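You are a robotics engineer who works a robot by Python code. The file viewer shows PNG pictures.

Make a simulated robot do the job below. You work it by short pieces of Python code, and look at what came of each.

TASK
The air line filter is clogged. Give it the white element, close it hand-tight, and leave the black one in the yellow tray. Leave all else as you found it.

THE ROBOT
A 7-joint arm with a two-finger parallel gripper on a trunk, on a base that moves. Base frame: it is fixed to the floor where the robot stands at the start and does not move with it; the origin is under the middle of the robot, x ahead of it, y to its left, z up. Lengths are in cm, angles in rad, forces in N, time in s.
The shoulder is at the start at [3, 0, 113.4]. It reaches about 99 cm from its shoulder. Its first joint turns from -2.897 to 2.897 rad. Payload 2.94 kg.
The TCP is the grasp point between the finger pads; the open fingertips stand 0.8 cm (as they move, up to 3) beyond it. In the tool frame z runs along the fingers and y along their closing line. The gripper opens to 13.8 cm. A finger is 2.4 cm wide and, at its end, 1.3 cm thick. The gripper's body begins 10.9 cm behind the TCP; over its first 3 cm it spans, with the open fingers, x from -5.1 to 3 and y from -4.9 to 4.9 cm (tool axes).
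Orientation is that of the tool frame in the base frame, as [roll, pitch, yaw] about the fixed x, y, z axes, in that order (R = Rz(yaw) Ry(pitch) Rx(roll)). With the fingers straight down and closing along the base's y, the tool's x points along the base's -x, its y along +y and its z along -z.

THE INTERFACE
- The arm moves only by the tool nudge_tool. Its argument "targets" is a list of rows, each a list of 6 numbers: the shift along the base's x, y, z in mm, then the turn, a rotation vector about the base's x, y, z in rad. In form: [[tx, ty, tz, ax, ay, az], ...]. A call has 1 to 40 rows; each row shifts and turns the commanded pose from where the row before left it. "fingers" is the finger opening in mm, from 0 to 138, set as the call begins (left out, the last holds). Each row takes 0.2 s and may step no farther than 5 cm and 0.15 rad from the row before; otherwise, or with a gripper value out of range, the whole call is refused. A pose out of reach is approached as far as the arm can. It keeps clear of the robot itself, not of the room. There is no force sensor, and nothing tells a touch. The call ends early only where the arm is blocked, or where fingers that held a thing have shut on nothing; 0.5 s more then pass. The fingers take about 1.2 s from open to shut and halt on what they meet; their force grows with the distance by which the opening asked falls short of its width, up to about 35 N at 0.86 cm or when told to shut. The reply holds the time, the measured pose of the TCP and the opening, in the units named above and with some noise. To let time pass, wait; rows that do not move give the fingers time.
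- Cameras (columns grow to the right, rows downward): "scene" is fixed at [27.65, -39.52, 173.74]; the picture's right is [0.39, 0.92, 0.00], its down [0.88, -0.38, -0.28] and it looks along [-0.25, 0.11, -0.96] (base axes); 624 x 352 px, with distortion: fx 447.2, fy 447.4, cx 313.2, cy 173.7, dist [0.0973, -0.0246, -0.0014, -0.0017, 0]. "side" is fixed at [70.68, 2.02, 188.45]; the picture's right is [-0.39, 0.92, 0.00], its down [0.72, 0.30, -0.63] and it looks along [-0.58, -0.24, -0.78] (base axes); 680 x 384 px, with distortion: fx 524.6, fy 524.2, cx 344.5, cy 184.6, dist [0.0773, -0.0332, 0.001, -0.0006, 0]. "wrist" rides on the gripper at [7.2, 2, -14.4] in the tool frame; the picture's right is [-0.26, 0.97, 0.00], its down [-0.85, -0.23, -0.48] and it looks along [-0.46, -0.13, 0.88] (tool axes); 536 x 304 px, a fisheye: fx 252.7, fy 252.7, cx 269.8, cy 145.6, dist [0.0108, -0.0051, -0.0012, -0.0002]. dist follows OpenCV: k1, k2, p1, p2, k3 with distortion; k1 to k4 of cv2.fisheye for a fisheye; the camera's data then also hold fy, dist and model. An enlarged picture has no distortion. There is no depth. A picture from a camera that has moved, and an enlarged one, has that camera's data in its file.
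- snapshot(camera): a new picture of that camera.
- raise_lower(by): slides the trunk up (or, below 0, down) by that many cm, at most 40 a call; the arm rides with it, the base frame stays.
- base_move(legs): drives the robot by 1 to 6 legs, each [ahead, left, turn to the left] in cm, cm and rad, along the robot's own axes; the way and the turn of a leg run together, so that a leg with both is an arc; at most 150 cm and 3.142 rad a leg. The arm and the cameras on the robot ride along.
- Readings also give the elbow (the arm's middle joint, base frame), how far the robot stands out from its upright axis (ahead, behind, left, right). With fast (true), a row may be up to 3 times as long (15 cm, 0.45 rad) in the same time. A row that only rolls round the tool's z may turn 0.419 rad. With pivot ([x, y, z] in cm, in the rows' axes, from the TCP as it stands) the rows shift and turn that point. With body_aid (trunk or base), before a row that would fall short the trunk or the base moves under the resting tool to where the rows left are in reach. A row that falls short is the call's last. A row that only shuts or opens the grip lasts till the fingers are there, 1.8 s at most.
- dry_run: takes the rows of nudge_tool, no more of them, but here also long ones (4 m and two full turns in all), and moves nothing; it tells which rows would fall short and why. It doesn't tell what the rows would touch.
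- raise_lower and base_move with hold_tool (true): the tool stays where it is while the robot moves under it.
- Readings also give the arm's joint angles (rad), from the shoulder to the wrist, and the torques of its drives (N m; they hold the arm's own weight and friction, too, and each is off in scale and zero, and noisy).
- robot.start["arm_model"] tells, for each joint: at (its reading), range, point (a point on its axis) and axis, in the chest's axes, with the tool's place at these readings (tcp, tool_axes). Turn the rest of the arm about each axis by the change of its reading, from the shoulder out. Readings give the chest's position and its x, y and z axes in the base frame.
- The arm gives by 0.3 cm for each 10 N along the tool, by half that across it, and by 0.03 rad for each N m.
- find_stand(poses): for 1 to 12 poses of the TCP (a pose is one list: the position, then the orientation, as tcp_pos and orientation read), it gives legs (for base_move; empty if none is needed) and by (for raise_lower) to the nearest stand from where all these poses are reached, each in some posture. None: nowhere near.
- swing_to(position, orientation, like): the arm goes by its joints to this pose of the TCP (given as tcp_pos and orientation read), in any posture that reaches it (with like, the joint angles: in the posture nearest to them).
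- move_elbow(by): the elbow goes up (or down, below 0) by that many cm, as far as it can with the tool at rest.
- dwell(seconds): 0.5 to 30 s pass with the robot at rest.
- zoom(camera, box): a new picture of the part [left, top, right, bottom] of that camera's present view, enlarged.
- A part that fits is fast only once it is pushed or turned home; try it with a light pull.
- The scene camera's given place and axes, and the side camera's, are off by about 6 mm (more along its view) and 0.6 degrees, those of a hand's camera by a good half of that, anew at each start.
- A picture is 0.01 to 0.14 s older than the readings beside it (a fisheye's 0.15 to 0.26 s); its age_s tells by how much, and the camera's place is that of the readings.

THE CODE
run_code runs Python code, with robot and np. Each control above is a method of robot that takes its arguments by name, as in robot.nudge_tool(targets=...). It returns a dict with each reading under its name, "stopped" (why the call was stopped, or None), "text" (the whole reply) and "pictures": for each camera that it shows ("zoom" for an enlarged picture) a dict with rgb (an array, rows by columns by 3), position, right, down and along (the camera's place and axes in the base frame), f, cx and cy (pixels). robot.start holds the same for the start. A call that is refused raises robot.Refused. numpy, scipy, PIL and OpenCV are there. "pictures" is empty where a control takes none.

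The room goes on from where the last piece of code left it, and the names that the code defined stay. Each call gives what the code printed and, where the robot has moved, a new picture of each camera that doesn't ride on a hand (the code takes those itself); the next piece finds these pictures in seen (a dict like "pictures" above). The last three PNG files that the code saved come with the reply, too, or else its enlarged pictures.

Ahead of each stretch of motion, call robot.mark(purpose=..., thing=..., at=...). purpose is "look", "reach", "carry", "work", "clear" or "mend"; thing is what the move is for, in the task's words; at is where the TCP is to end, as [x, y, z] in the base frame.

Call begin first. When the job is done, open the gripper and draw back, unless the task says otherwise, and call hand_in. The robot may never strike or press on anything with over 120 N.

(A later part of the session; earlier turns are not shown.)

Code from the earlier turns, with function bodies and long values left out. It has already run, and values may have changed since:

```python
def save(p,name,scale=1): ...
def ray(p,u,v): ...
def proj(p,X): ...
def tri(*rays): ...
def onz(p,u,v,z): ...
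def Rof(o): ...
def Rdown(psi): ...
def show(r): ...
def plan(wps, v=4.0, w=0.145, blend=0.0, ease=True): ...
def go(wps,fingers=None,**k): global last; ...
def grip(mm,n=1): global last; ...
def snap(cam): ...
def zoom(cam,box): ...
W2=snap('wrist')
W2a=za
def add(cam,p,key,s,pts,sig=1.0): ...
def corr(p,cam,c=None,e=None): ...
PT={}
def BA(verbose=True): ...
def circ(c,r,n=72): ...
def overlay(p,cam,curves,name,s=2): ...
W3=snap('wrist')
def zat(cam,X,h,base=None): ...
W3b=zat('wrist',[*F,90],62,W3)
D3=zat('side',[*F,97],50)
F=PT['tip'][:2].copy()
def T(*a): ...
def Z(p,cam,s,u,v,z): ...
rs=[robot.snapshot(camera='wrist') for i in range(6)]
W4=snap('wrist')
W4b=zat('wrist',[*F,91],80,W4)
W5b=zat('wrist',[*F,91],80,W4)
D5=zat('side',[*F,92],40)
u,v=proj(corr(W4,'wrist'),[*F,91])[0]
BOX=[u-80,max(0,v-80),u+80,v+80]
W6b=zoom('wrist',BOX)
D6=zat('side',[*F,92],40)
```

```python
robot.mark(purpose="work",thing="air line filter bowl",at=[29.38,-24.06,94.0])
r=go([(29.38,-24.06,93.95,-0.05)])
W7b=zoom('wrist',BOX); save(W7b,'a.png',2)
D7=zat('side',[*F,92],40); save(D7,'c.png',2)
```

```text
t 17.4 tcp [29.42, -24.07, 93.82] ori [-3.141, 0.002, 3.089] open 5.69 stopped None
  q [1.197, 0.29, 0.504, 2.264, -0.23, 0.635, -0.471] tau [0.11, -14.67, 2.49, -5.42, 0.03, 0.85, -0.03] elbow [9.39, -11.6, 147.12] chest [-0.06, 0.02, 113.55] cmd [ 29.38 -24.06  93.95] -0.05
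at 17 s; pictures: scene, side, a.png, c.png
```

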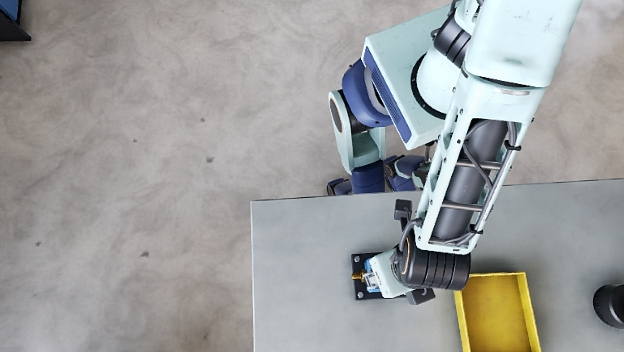

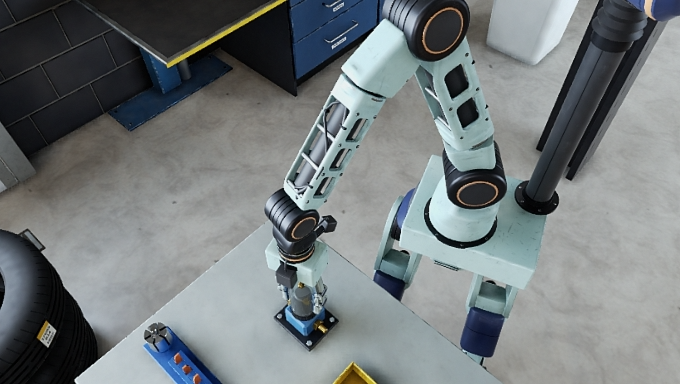

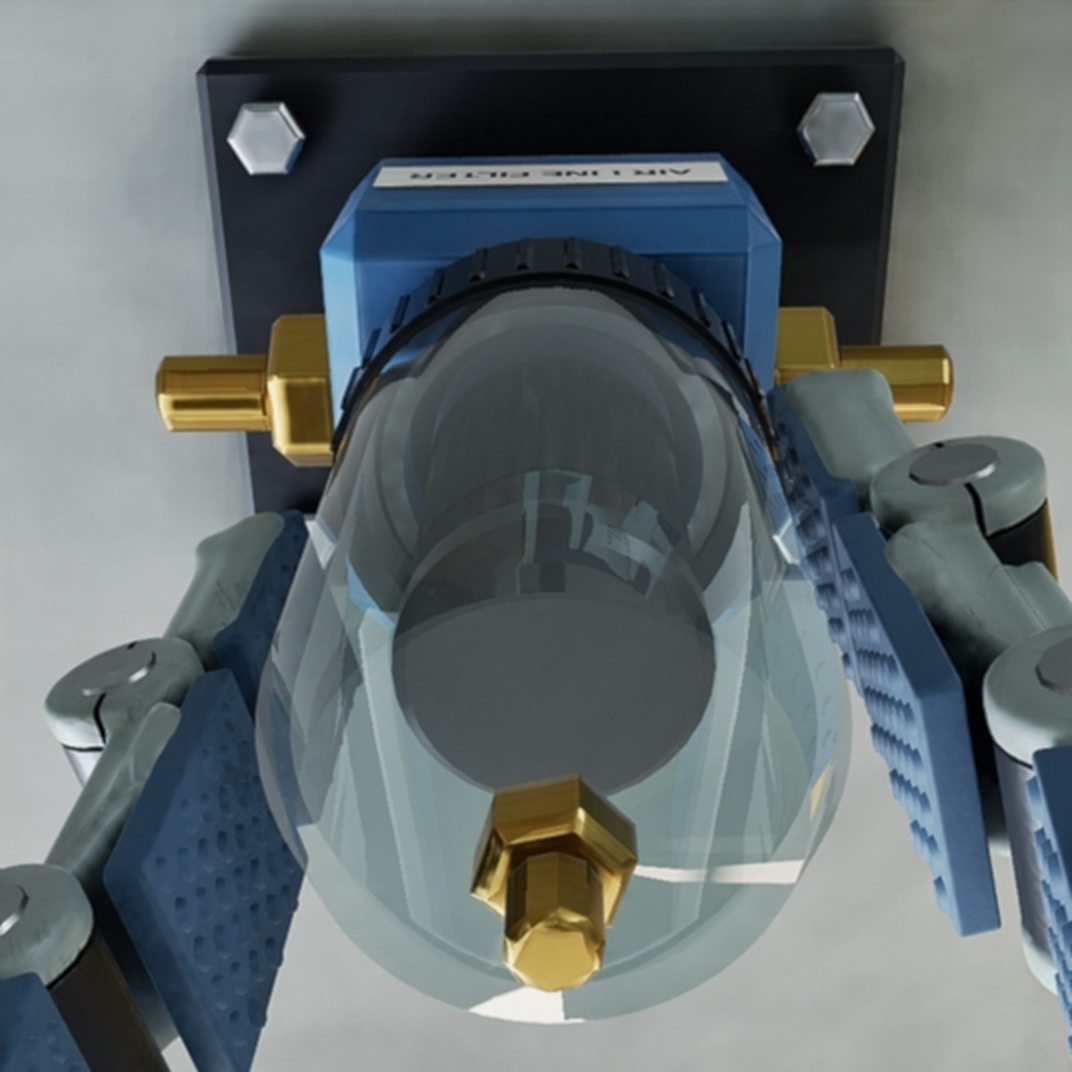

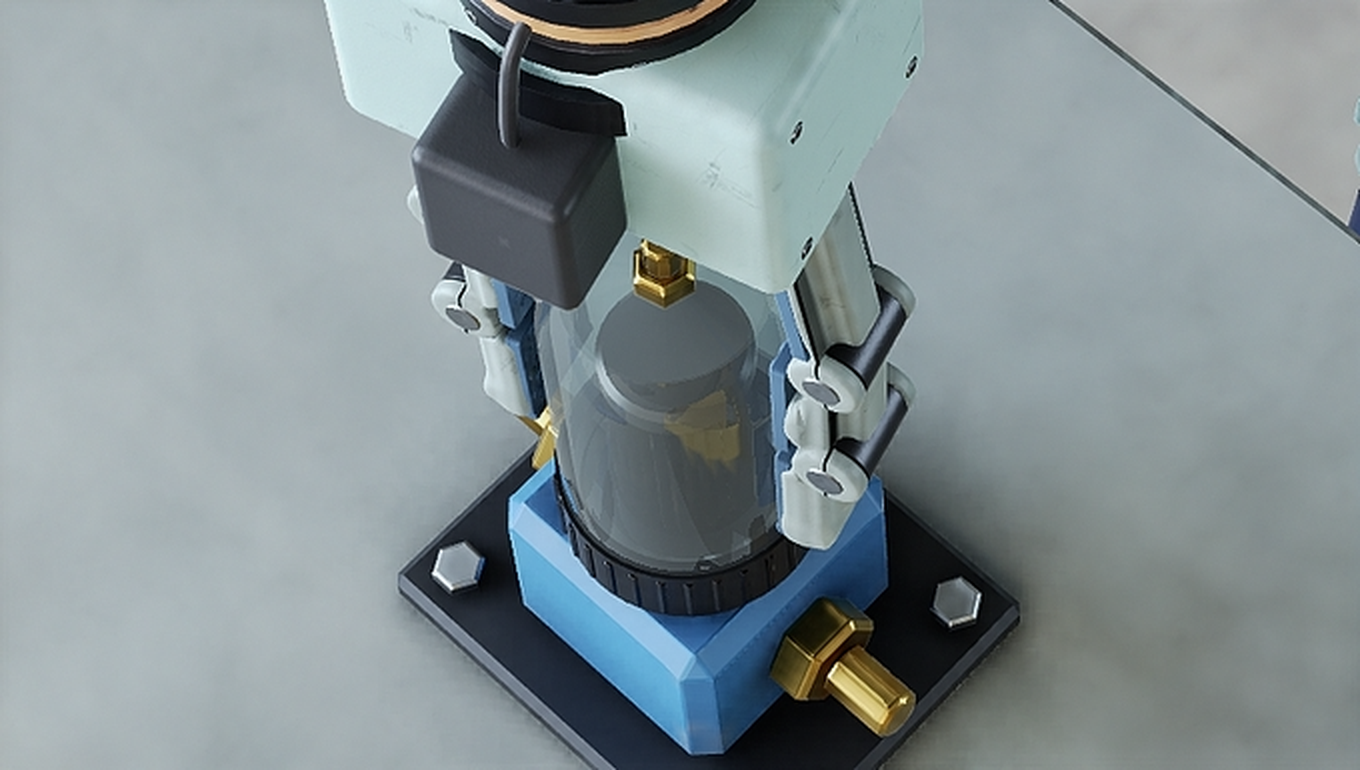

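```python
robot.mark(purpose="work",thing="air line filter bowl",at=[29.4,-24.07,94.2])
r=go([(29.40,-24.07,94.2,2.35)],w=0.25)
W8b=zoom('wrist',BOX); save(W8b,'a.png',2)
DB=[232,265,374,345]
D8=zoom('side',DB); save(D8,'c.png',2)
```

```text
t 20.0 tcp [29.39, -24.07, 93.79] ori [3.141, 0.002, -0.788] open 5.69 stopped None
  q [1.66, 0.454, 1.054, 2.264, -0.602, 0.738, -2.534] tau [-0.23, -14.08, 5.92, -7.42, -0.3, 0.1, -0.01] elbow [3.96, -17.6, 145.0] chest [0.08, -0.04, 113.32] cmd [ 29.4  -24.07  94.2 ] 2.35
at 20 s; pictures: scene, side, a.png, c.png
```

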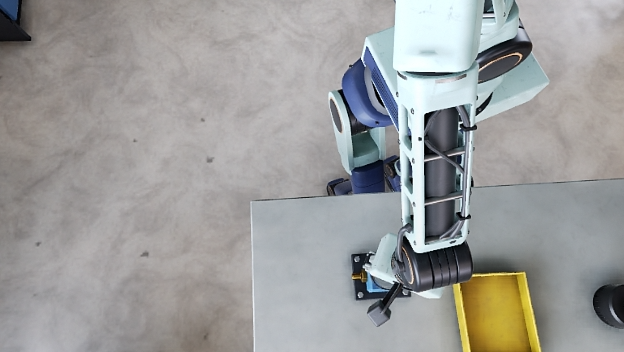

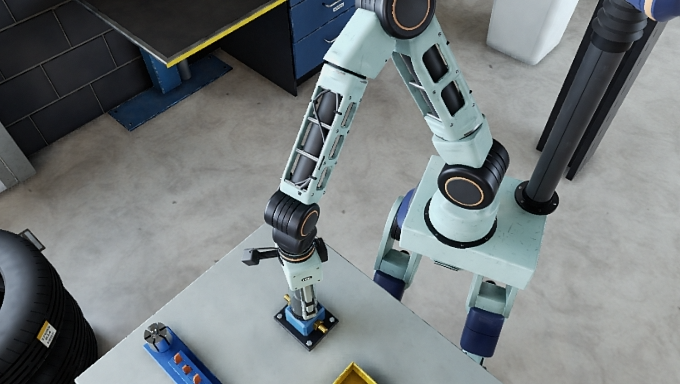

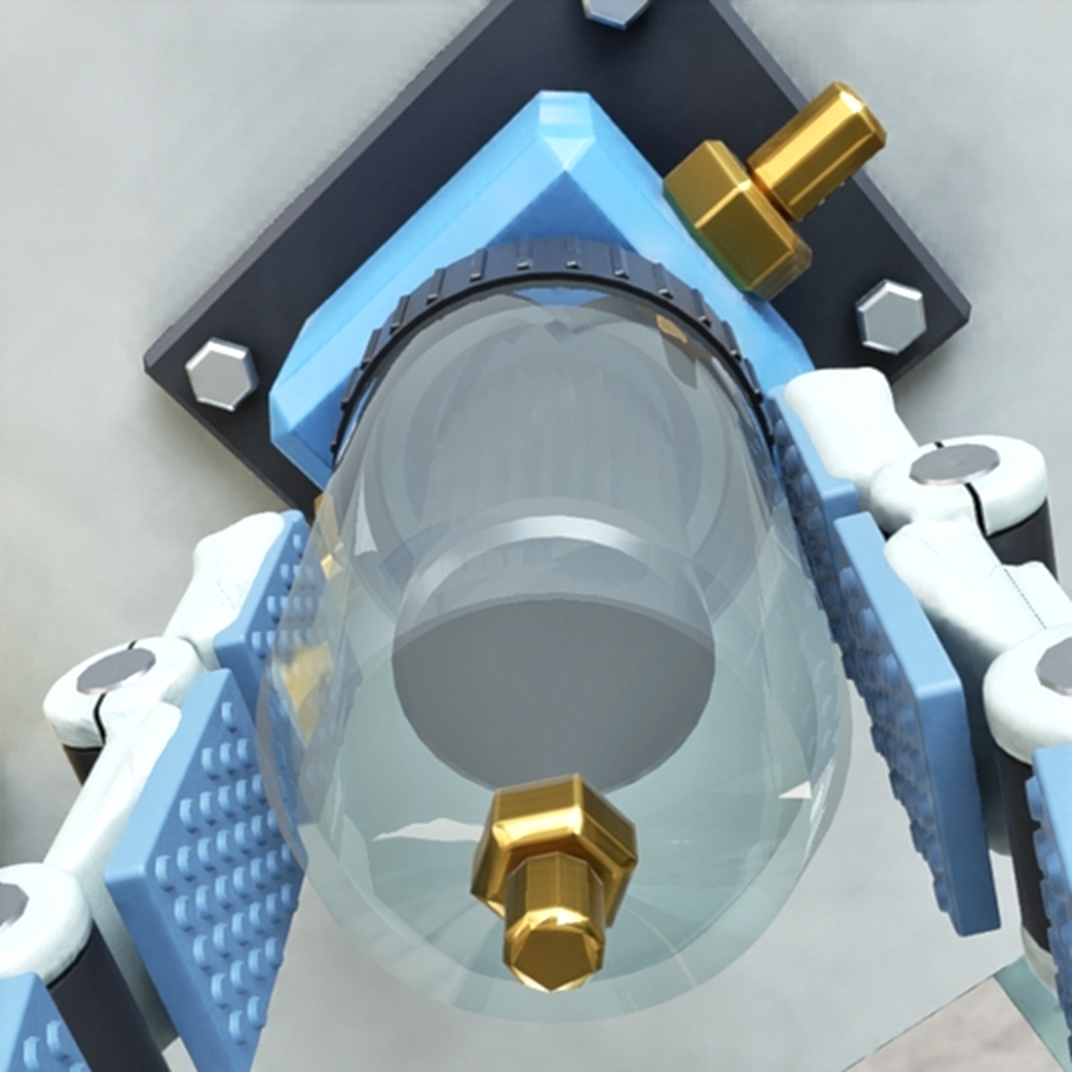

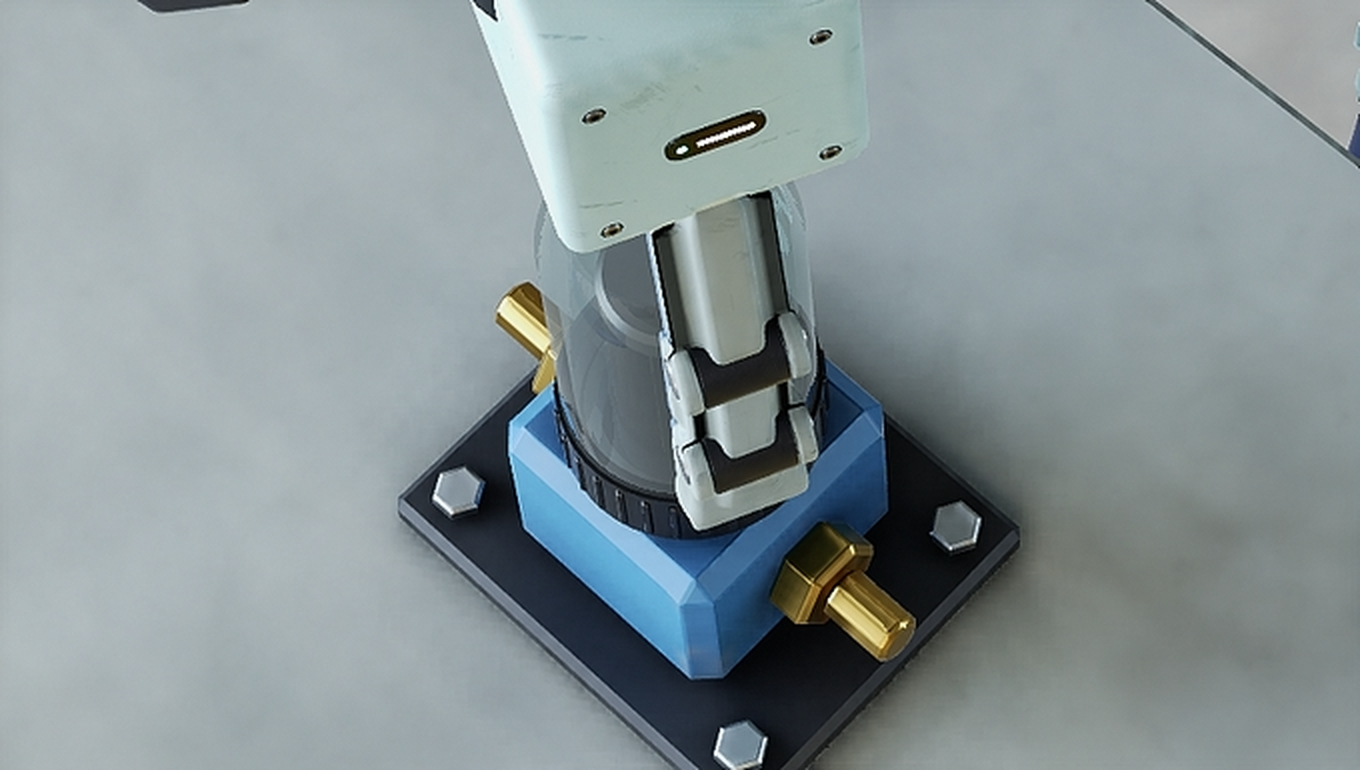

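```python
add('wrist',W7b,'w7',2,dict(B1=(266,137),B2=(836,128)))
add('wrist',W8b,'w8',2,dict(B4=(221,373),B1=(890,316)))
add('wrist',W6b,'w6',2,dict(B2=(231,212)))
robot.mark(purpose="reach",thing="air line filter bowl",at=[29.39,-24.07,93.75])
r=grip(78)
r=go([(29.38,-24.05,93.74,-3.45)],w=0.41)
r=grip(0)
W9b=zoom('wrist',BOX); save(W9b,'b.png',2)
robot.mark(purpose="work",thing="air line filter bowl",at=[29.39,-24.07,94.2])
r=go([(29.39,-24.06,94.2,-1.45)],w=0.25)
W10b=zoom('wrist',BOX); save(W10b,'a.png',2)
D10=zoom('side',DB); save(D10,'c.png',2)
```

```text
t 20.7 tcp [29.32, -24.03, 94.29] ori [3.141, 0.0, -0.788] open 7.8 stopped None
  q [1.67, 0.447, 1.068, 2.257, -0.588, 0.75, -2.545] tau [-1.2, -9.65, 3.79, -4.36, 0.04, 0.06, 0.09] elbow [4.34, -17.31, 145.15] chest [0.04, 0.01, 113.37] cmd [ 29.4  -24.07  94.2 ] 2.35
t 24.3 tcp [29.42, -24.1, 93.81] ori [3.14, 0.0, -0.313] open 7.8 stopped None
  q [0.602, 0.26, -0.148, 2.258, 0.065, 0.627, 2.656] tau [-0.34, -11.99, 0.35, -4.99, 0.03, -0.03, -0.02] elbow [12.86, -7.48, 147.45] chest [0.04, 0.01, 113.39] cmd [ 29.38 -24.05  93.74] -3.45
t 25.4 tcp [29.43, -24.12, 93.83] ori [3.14, 0.0, -0.311] open 5.66 stopped None
  q [0.604, 0.26, -0.148, 2.258, 0.066, 0.628, 2.651] tau [-0.6, -11.98, -0.4, -4.6, 0.06, 0.02, 0.06] elbow [12.86, -7.48, 147.45] chest [0.04, 0.01, 113.39] cmd [ 29.38 -24.05  93.74] -3.45
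t 27.6 tcp [29.42, -23.99, 93.86] ori [3.141, 0.0, 1.694] open 5.66 stopped None
  q [0.937, 0.258, 0.216, 2.264, -0.094, 0.628, 0.798] tau [-0.81, -16.31, 1.01, -6.69, -0.18, 0.04, -0.06] elbow [10.95, -9.58, 147.66] chest [0.15, -0.04, 113.35] cmd [ 29.39 -24.06  94.2 ] -1.45
at 28 s; pictures: scene, side, b.png, a.png, c.png
```

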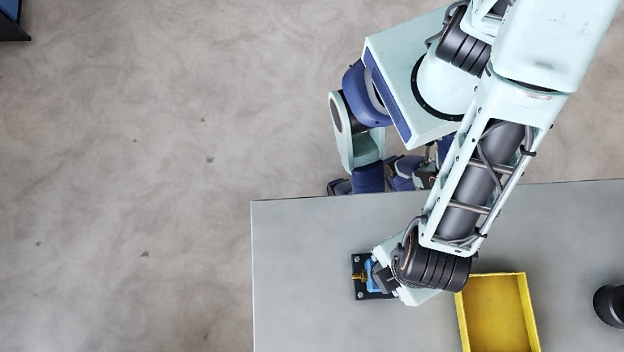

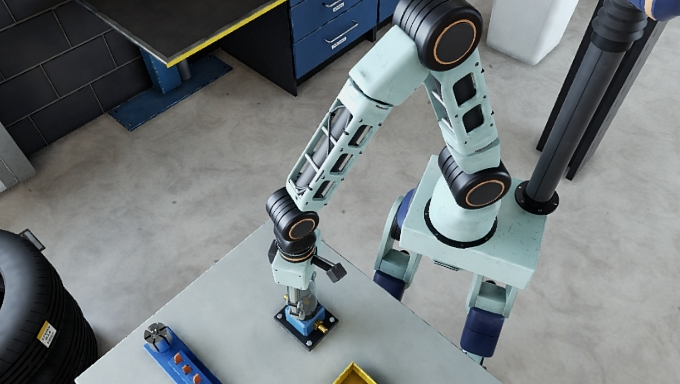

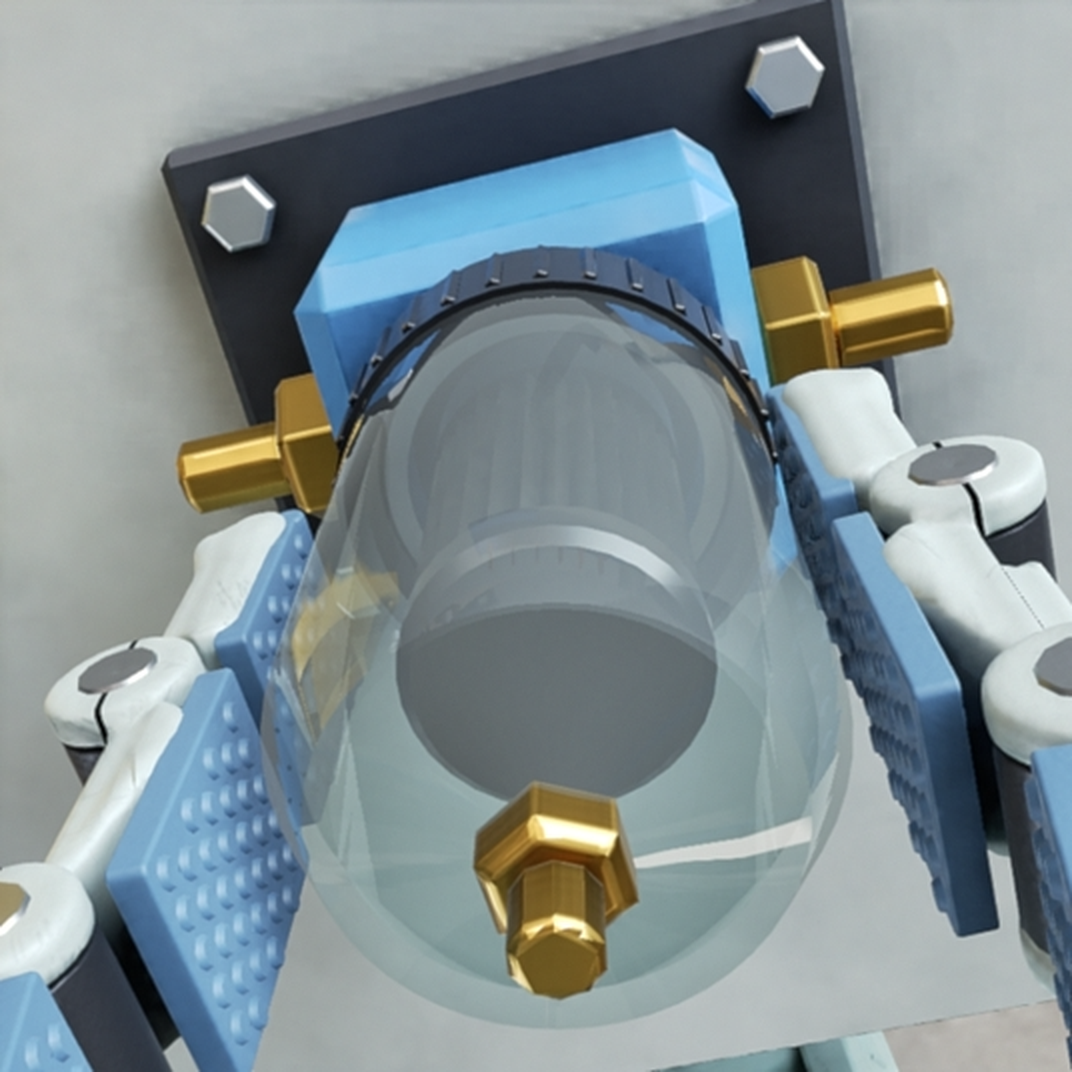

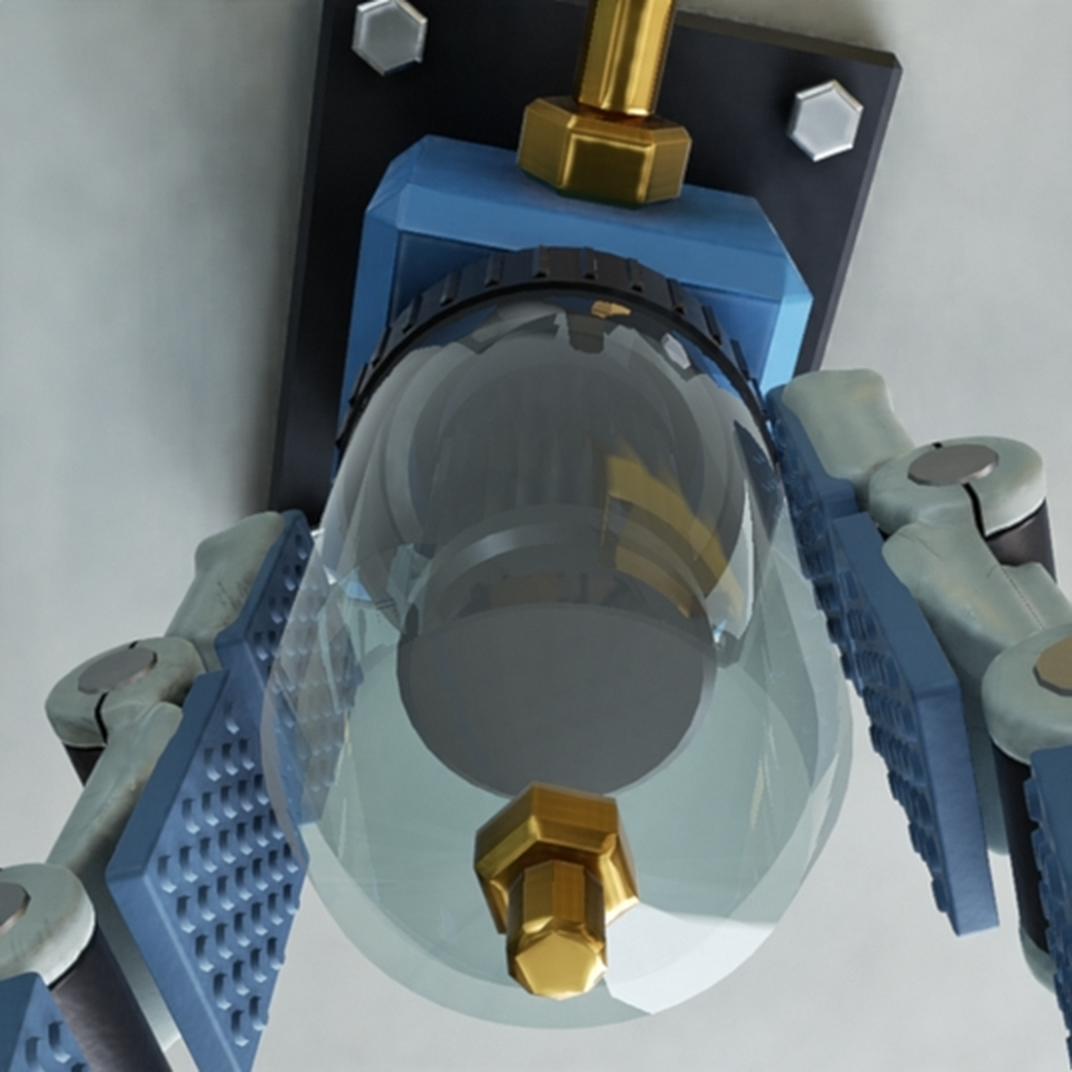

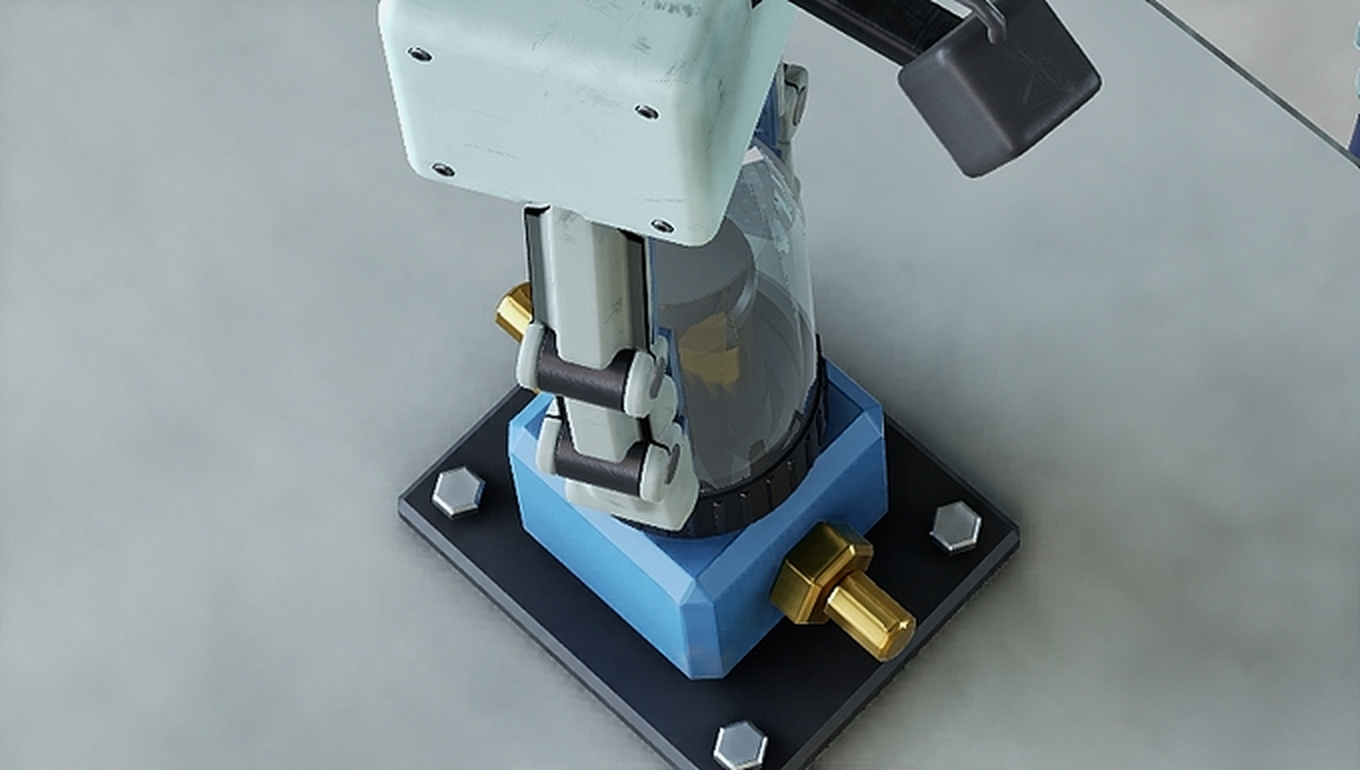

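```python
robot.mark(purpose="work",thing="air line filter bowl",at=[29.39,-24.07,94.3])
for psi,z in ((0.55,94.25),(2.4,94.3)):
    r=go([(29.39,-24.06,z,psi)],w=0.25)
    if r['tcp_pos'][2]>z-0.1: print('free'); break
W11b=zoom('wrist',BOX); save(W11b,'a.png',2)
D11=zoom('side',DB); save(D11,'c.png',2)
```

```text
t 29.8 tcp [29.41, -24.03, 93.96] ori [-3.141, -0.001, -2.591] open 5.66 stopped None
  q [1.276, 0.297, 0.592, 2.262, -0.274, 0.649, -1.035] tau [-1.79, -15.19, 4.22, -7.02, 0.39, -0.29, -0.03] elbow [8.39, -11.98, 146.88] chest [0.12, -0.07, 113.31] cmd [ 29.39 -24.06  94.25] 0.55
t 31.9 tcp [29.43, -24.14, 94.06] ori [3.141, -0.002, -0.742] open 5.66 stopped None
  q [1.646, 0.436, 1.035, 2.262, -0.578, 0.73, -2.604] tau [-0.32, -13.83, 5.78, -6.73, -0.09, 0.46, -0.04] elbow [4.65, -17.26, 145.23] chest [0.17, -0.06, 113.33] cmd [ 29.39 -24.06  94.3 ] 2.4
at 32 s; pictures: scene, side, a.png, c.png
```

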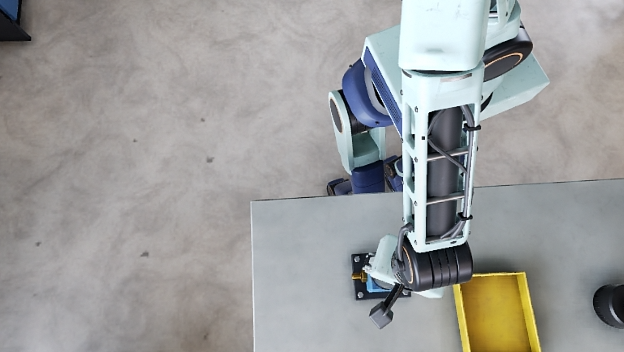

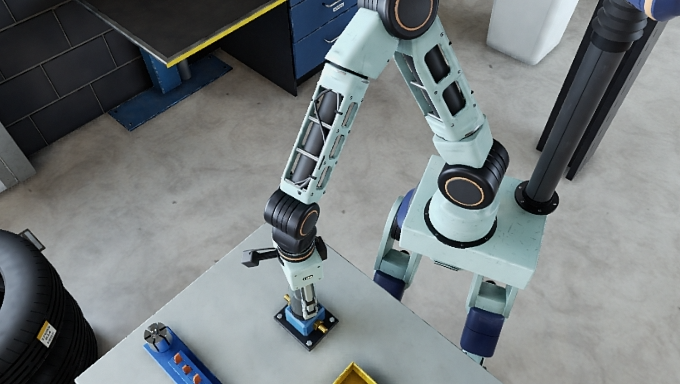

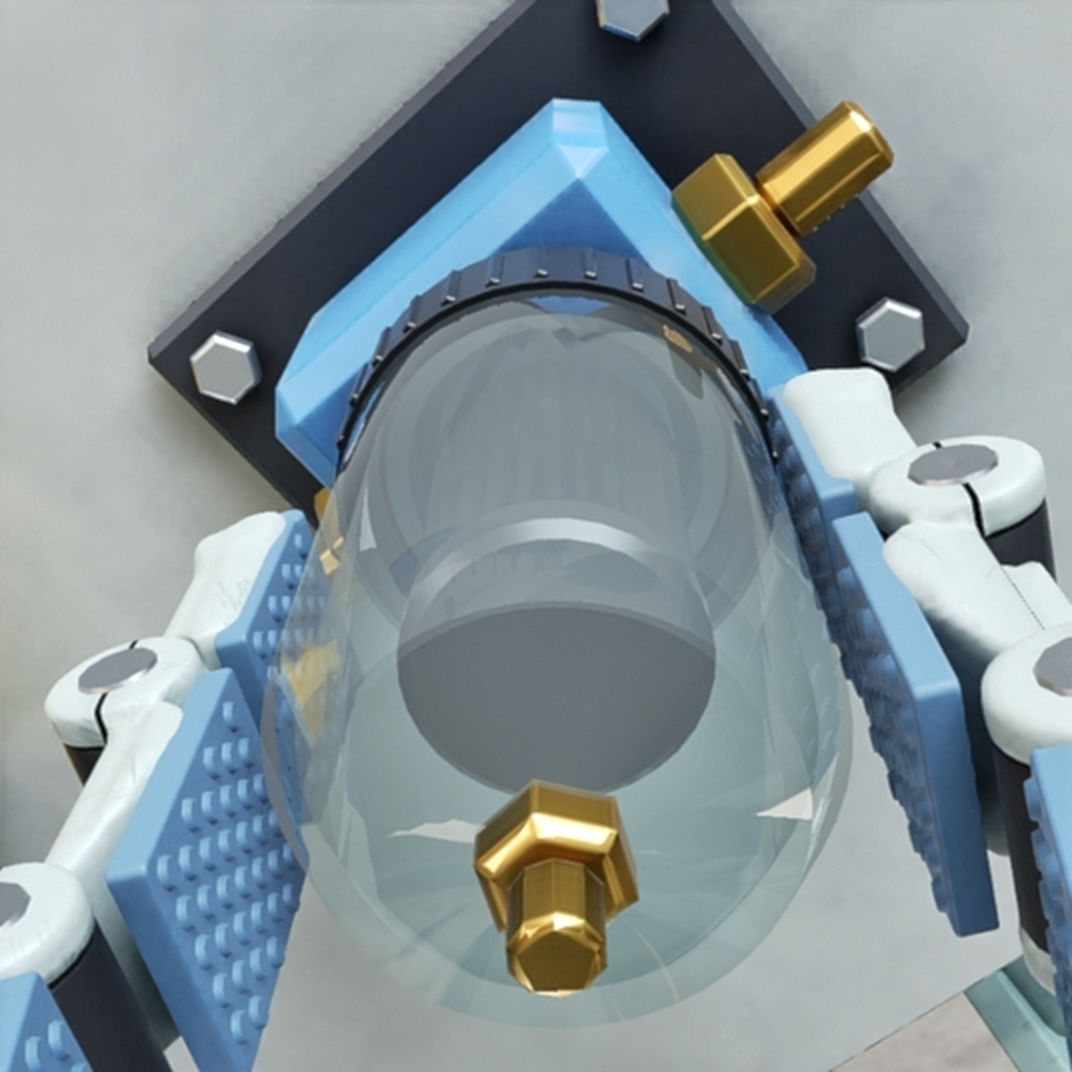

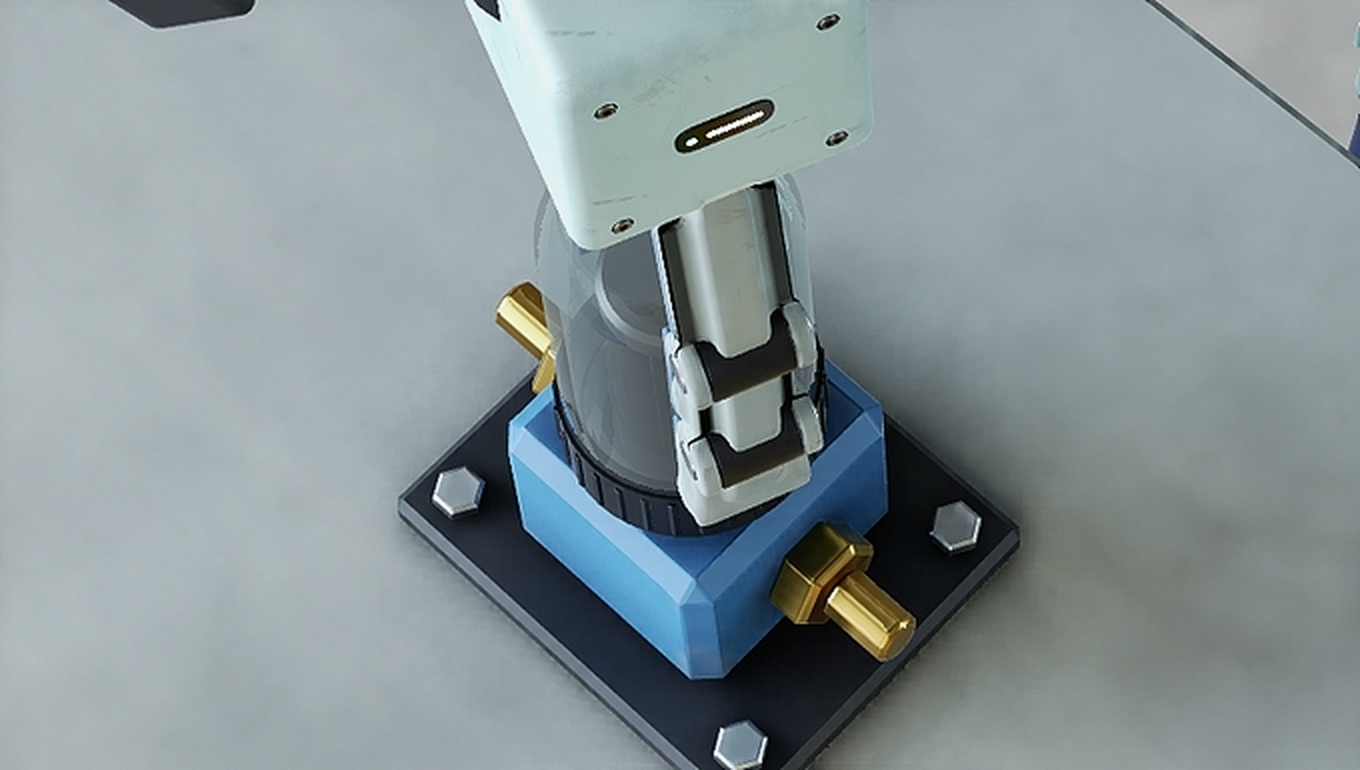

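```python
robot.mark(purpose="reach",thing="air line filter bowl",at=[29.39,-24.07,94.0])
r=grip(78)
r=go([(29.38,-24.05,93.92,-3.45)],w=0.41)
r=grip(0)
W12b=zoom('wrist',BOX)
robot.mark(purpose="work",thing="air line filter bowl",at=[29.39,-24.07,94.5])
for psi,z in ((-1.95,94.4),(-0.5,94.47),(0.95,94.52),(2.4,94.57)):
    r=go([(29.39,-24.06,z,psi)],w=0.3)
    if r['tcp_pos'][2]>z-0.1: print('free'); break
W13b=zoom('wrist',BOX); save(W13b,'a.png',2)
D13=zoom('side',DB); save(D13,'c.png',2)
```

```text
t 32.5 tcp [29.29, -24.12, 94.5] ori [3.141, -0.004, -0.74] open 7.78 stopped None
  q [1.66, 0.428, 1.051, 2.258, -0.564, 0.74, -2.618] tau [-1.25, -9.59, 3.58, -4.53, 0.09, 0.06, 0.1] elbow [4.62, -16.68, 145.53] chest [0.1, -0.01, 113.35] cmd [ 29.39 -24.06  94.3 ] 2.4
t 36.0 tcp [29.42, -24.03, 94.03] ori [-3.14, 0.0, -0.313] open 7.78 stopped None
  q [0.607, 0.253, -0.145, 2.258, 0.063, 0.634, 2.658] tau [-0.29, -11.8, 0.18, -4.66, 0.09, -0.04, -0.04] elbow [12.85, -7.56, 147.35] chest [-0.05, -0.03, 113.54] cmd [ 29.38 -24.05  93.92] -3.45
t 37.2 tcp [29.41, -24.07, 94.04] ori [3.141, 0.0, -0.313] open 5.64 stopped None
  q [0.607, 0.253, -0.147, 2.258, 0.063, 0.634, 2.656] tau [-0.94, -12.31, -0.03, -4.52, 0.04, -0.01, 0.06] elbow [12.85, -7.56, 147.35] chest [-0.04, -0.02, 113.54] cmd [ 29.38 -24.05  93.92] -3.45
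t 39.0 tcp [29.24, -24.14, 94.09] ori [-3.141, 0.002, 1.192] open 5.64 stopped None
  q [0.812, 0.248, 0.079, 2.26, -0.035, 0.634, 1.244] tau [-1.2, -15.34, 2.24, -5.84, 0.41, 0.47, -0.07] elbow [11.52, -8.65, 147.37] chest [-0.01, 0.01, 113.46] cmd [ 29.39 -24.06  94.4 ] -1.95
t 40.5 tcp [29.27, -24.12, 94.13] ori [3.141, 0.002, 2.636] open 5.64 stopped None
  q [1.066, 0.262, 0.358, 2.26, -0.154, 0.637, -0.091] tau [-1.0, -15.82, 1.81, -6.72, -0.07, 0.14, -0.08] elbow [10.46, -10.43, 147.54] chest [0.0, 0.04, 113.5] cmd [ 29.39 -24.06  94.47] -0.5
t 42.2 tcp [29.5, -23.95, 94.17] ori [-3.141, 0.003, -2.191] open 5.64 stopped None
  q [1.332, 0.304, 0.654, 2.26, -0.298, 0.658, -1.41] tau [-0.31, -15.23, 3.06, -7.35, -0.04, -0.28, -0.06] elbow [8.35, -12.49, 147.15] chest [-0.01, 0.05, 113.51] cmd [ 29.39 -24.06  94.52] 0.95
t 43.7 tcp [29.46, -23.96, 94.21] ori [3.14, 0.003, -0.74] open 5.64 stopped None
  q [1.623, 0.414, 1.004, 2.258, -0.534, 0.726, -2.644] tau [-0.48, -13.48, 5.29, -7.11, -0.17, -0.27, -0.02] elbow [5.07, -16.62, 145.52] chest [-0.01, 0.04, 113.45] cmd [ 29.39 -24.06  94.57] 2.4
at 44 s; pictures: scene, side, a.png, c.png
```

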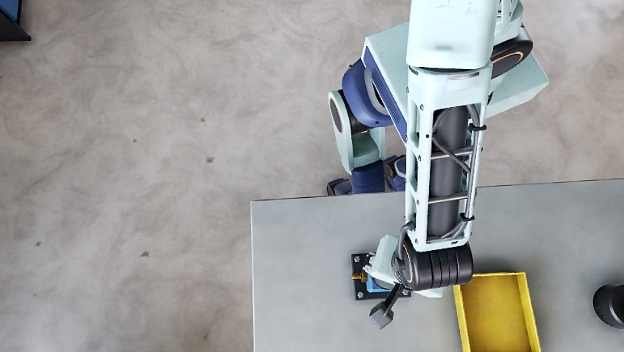

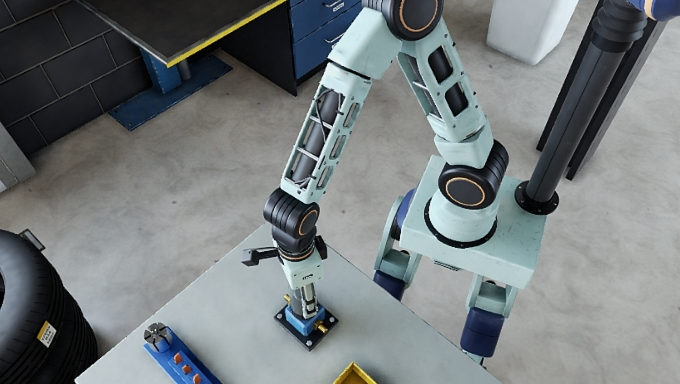

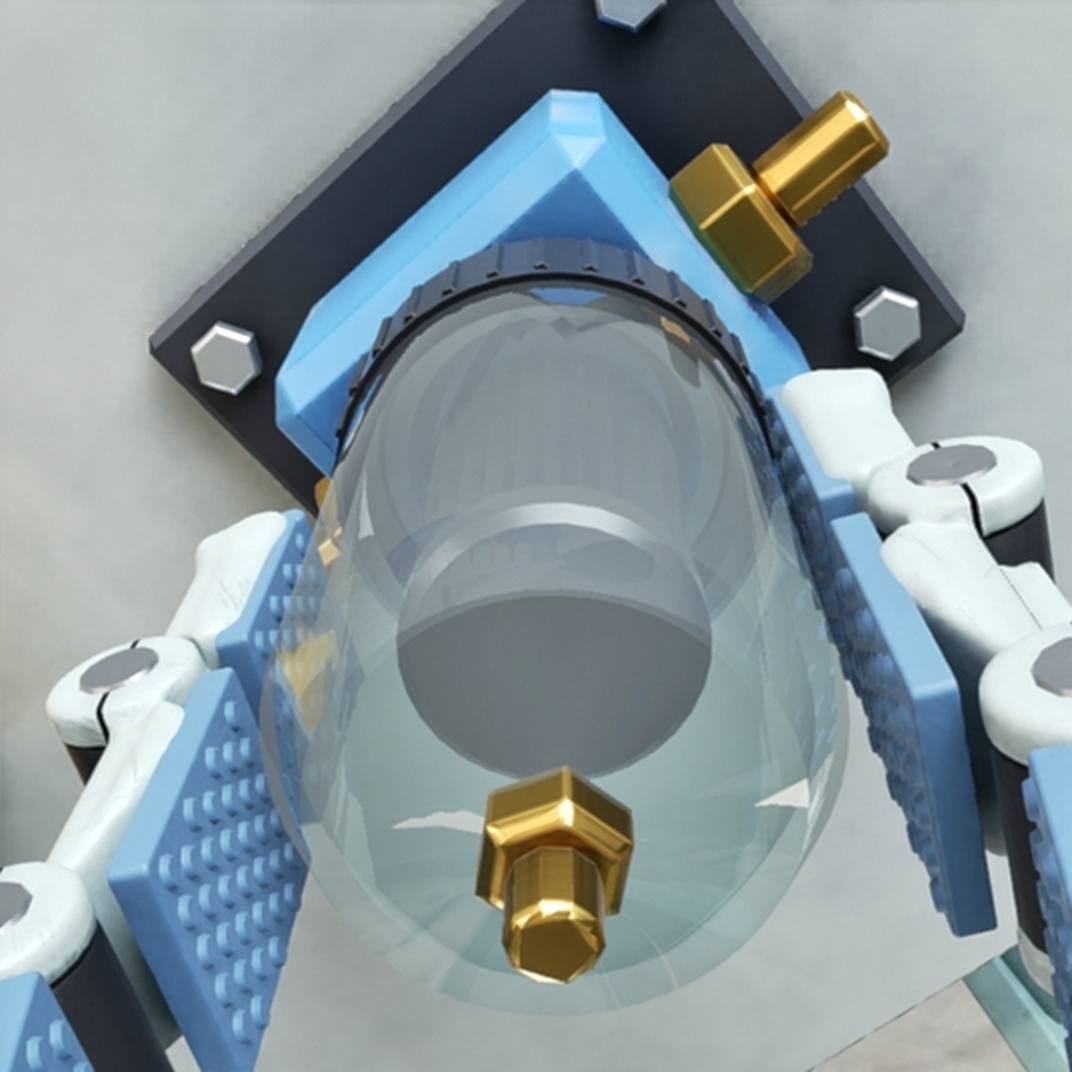

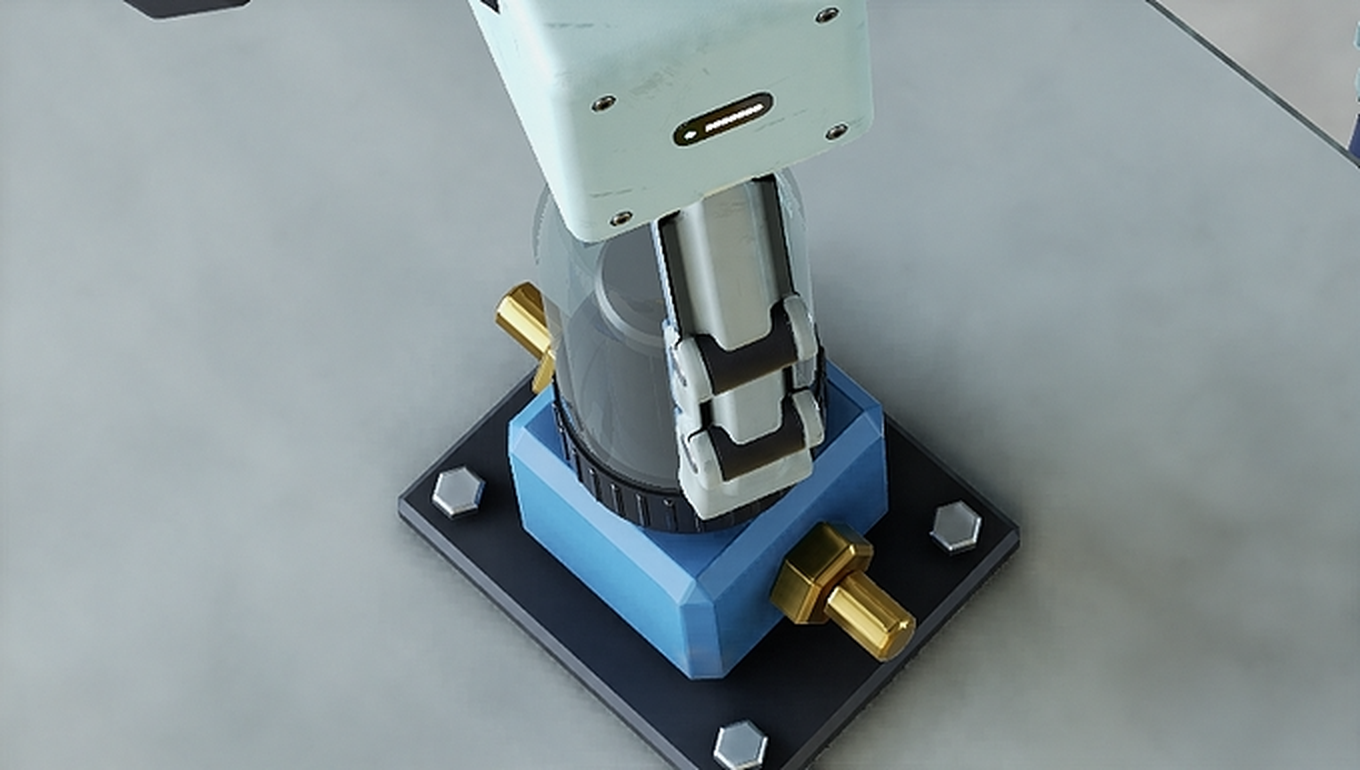

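```python
robot.mark(purpose="reach",thing="air line filter bowl",at=[29.39,-24.07,94.2])
r=grip(78)
r=go([(29.38,-24.06,94.10,-3.45)],w=0.41)
r=grip(0)
W14b=zoom('wrist',BOX)
robot.mark(purpose="work",thing="air line filter bowl",at=[29.39,-24.07,94.7])
for psi,z in ((-1.95,94.6),(-0.5,94.66),(0.95,94.71),(2.4,94.76)):
    r=go([(29.39,-24.06,z,psi)],w=0.3)
    if r['tcp_pos'][2]>z-0.1: print('free'); break
W15b=zoom('wrist',BOX); save(W15b,'a.png',2)
D15=zoom('side',DB); save(D15,'c.png',2)
```

```text
t 44.4 tcp [29.27, -24.08, 94.73] ori [3.141, -0.004, -0.746] open 7.74 stopped None
  q [1.637, 0.401, 1.016, 2.258, -0.52, 0.73, -2.653] tau [-1.2, -9.5, 3.34, -4.25, -0.02, 0.06, 0.1] elbow [5.07, -16.14, 145.95] chest [-0.05, 0.01, 113.39] cmd [ 29.39 -24.06  94.57] 2.4
t 48.1 tcp [29.31, -24.1, 94.07] ori [3.141, -0.003, -0.313] open 7.74 stopped None
  q [0.607, 0.25, -0.145, 2.26, 0.061, 0.634, 2.658] tau [-0.32, -12.06, 0.23, -4.89, 0.13, 0.04, 0.08] elbow [12.83, -7.42, 147.42] chest [-0.05, 0.01, 113.38] cmd [ 29.38 -24.06  94.1 ] -3.45
t 49.3 tcp [29.33, -24.09, 94.07] ori [3.139, -0.003, -0.313] open 5.6 stopped None
  q [0.606, 0.25, -0.147, 2.26, 0.061, 0.634, 2.66] tau [-0.85, -12.42, -0.14, -4.65, 0.02, -0.04, 0.01] elbow [12.93, -7.49, 147.58] chest [-0.05, 0.01, 113.38] cmd [ 29.38 -24.06  94.1 ] -3.45
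t 51.1 tcp [29.38, -24.02, 94.69] ori [3.139, -0.003, 1.19] open 5.6 stopped None
  q [0.812, 0.237, 0.077, 2.253, -0.028, 0.649, 1.236] tau [-0.65, -12.33, 0.39, -5.28, 0.02, 0.05, 0.08] elbow [11.47, -8.38, 147.78] chest [-0.04, 0.0, 113.4] cmd [ 29.39 -24.06  94.6 ] -1.95
free
at 51 s; pictures: scene, side, a.png, c.png
```

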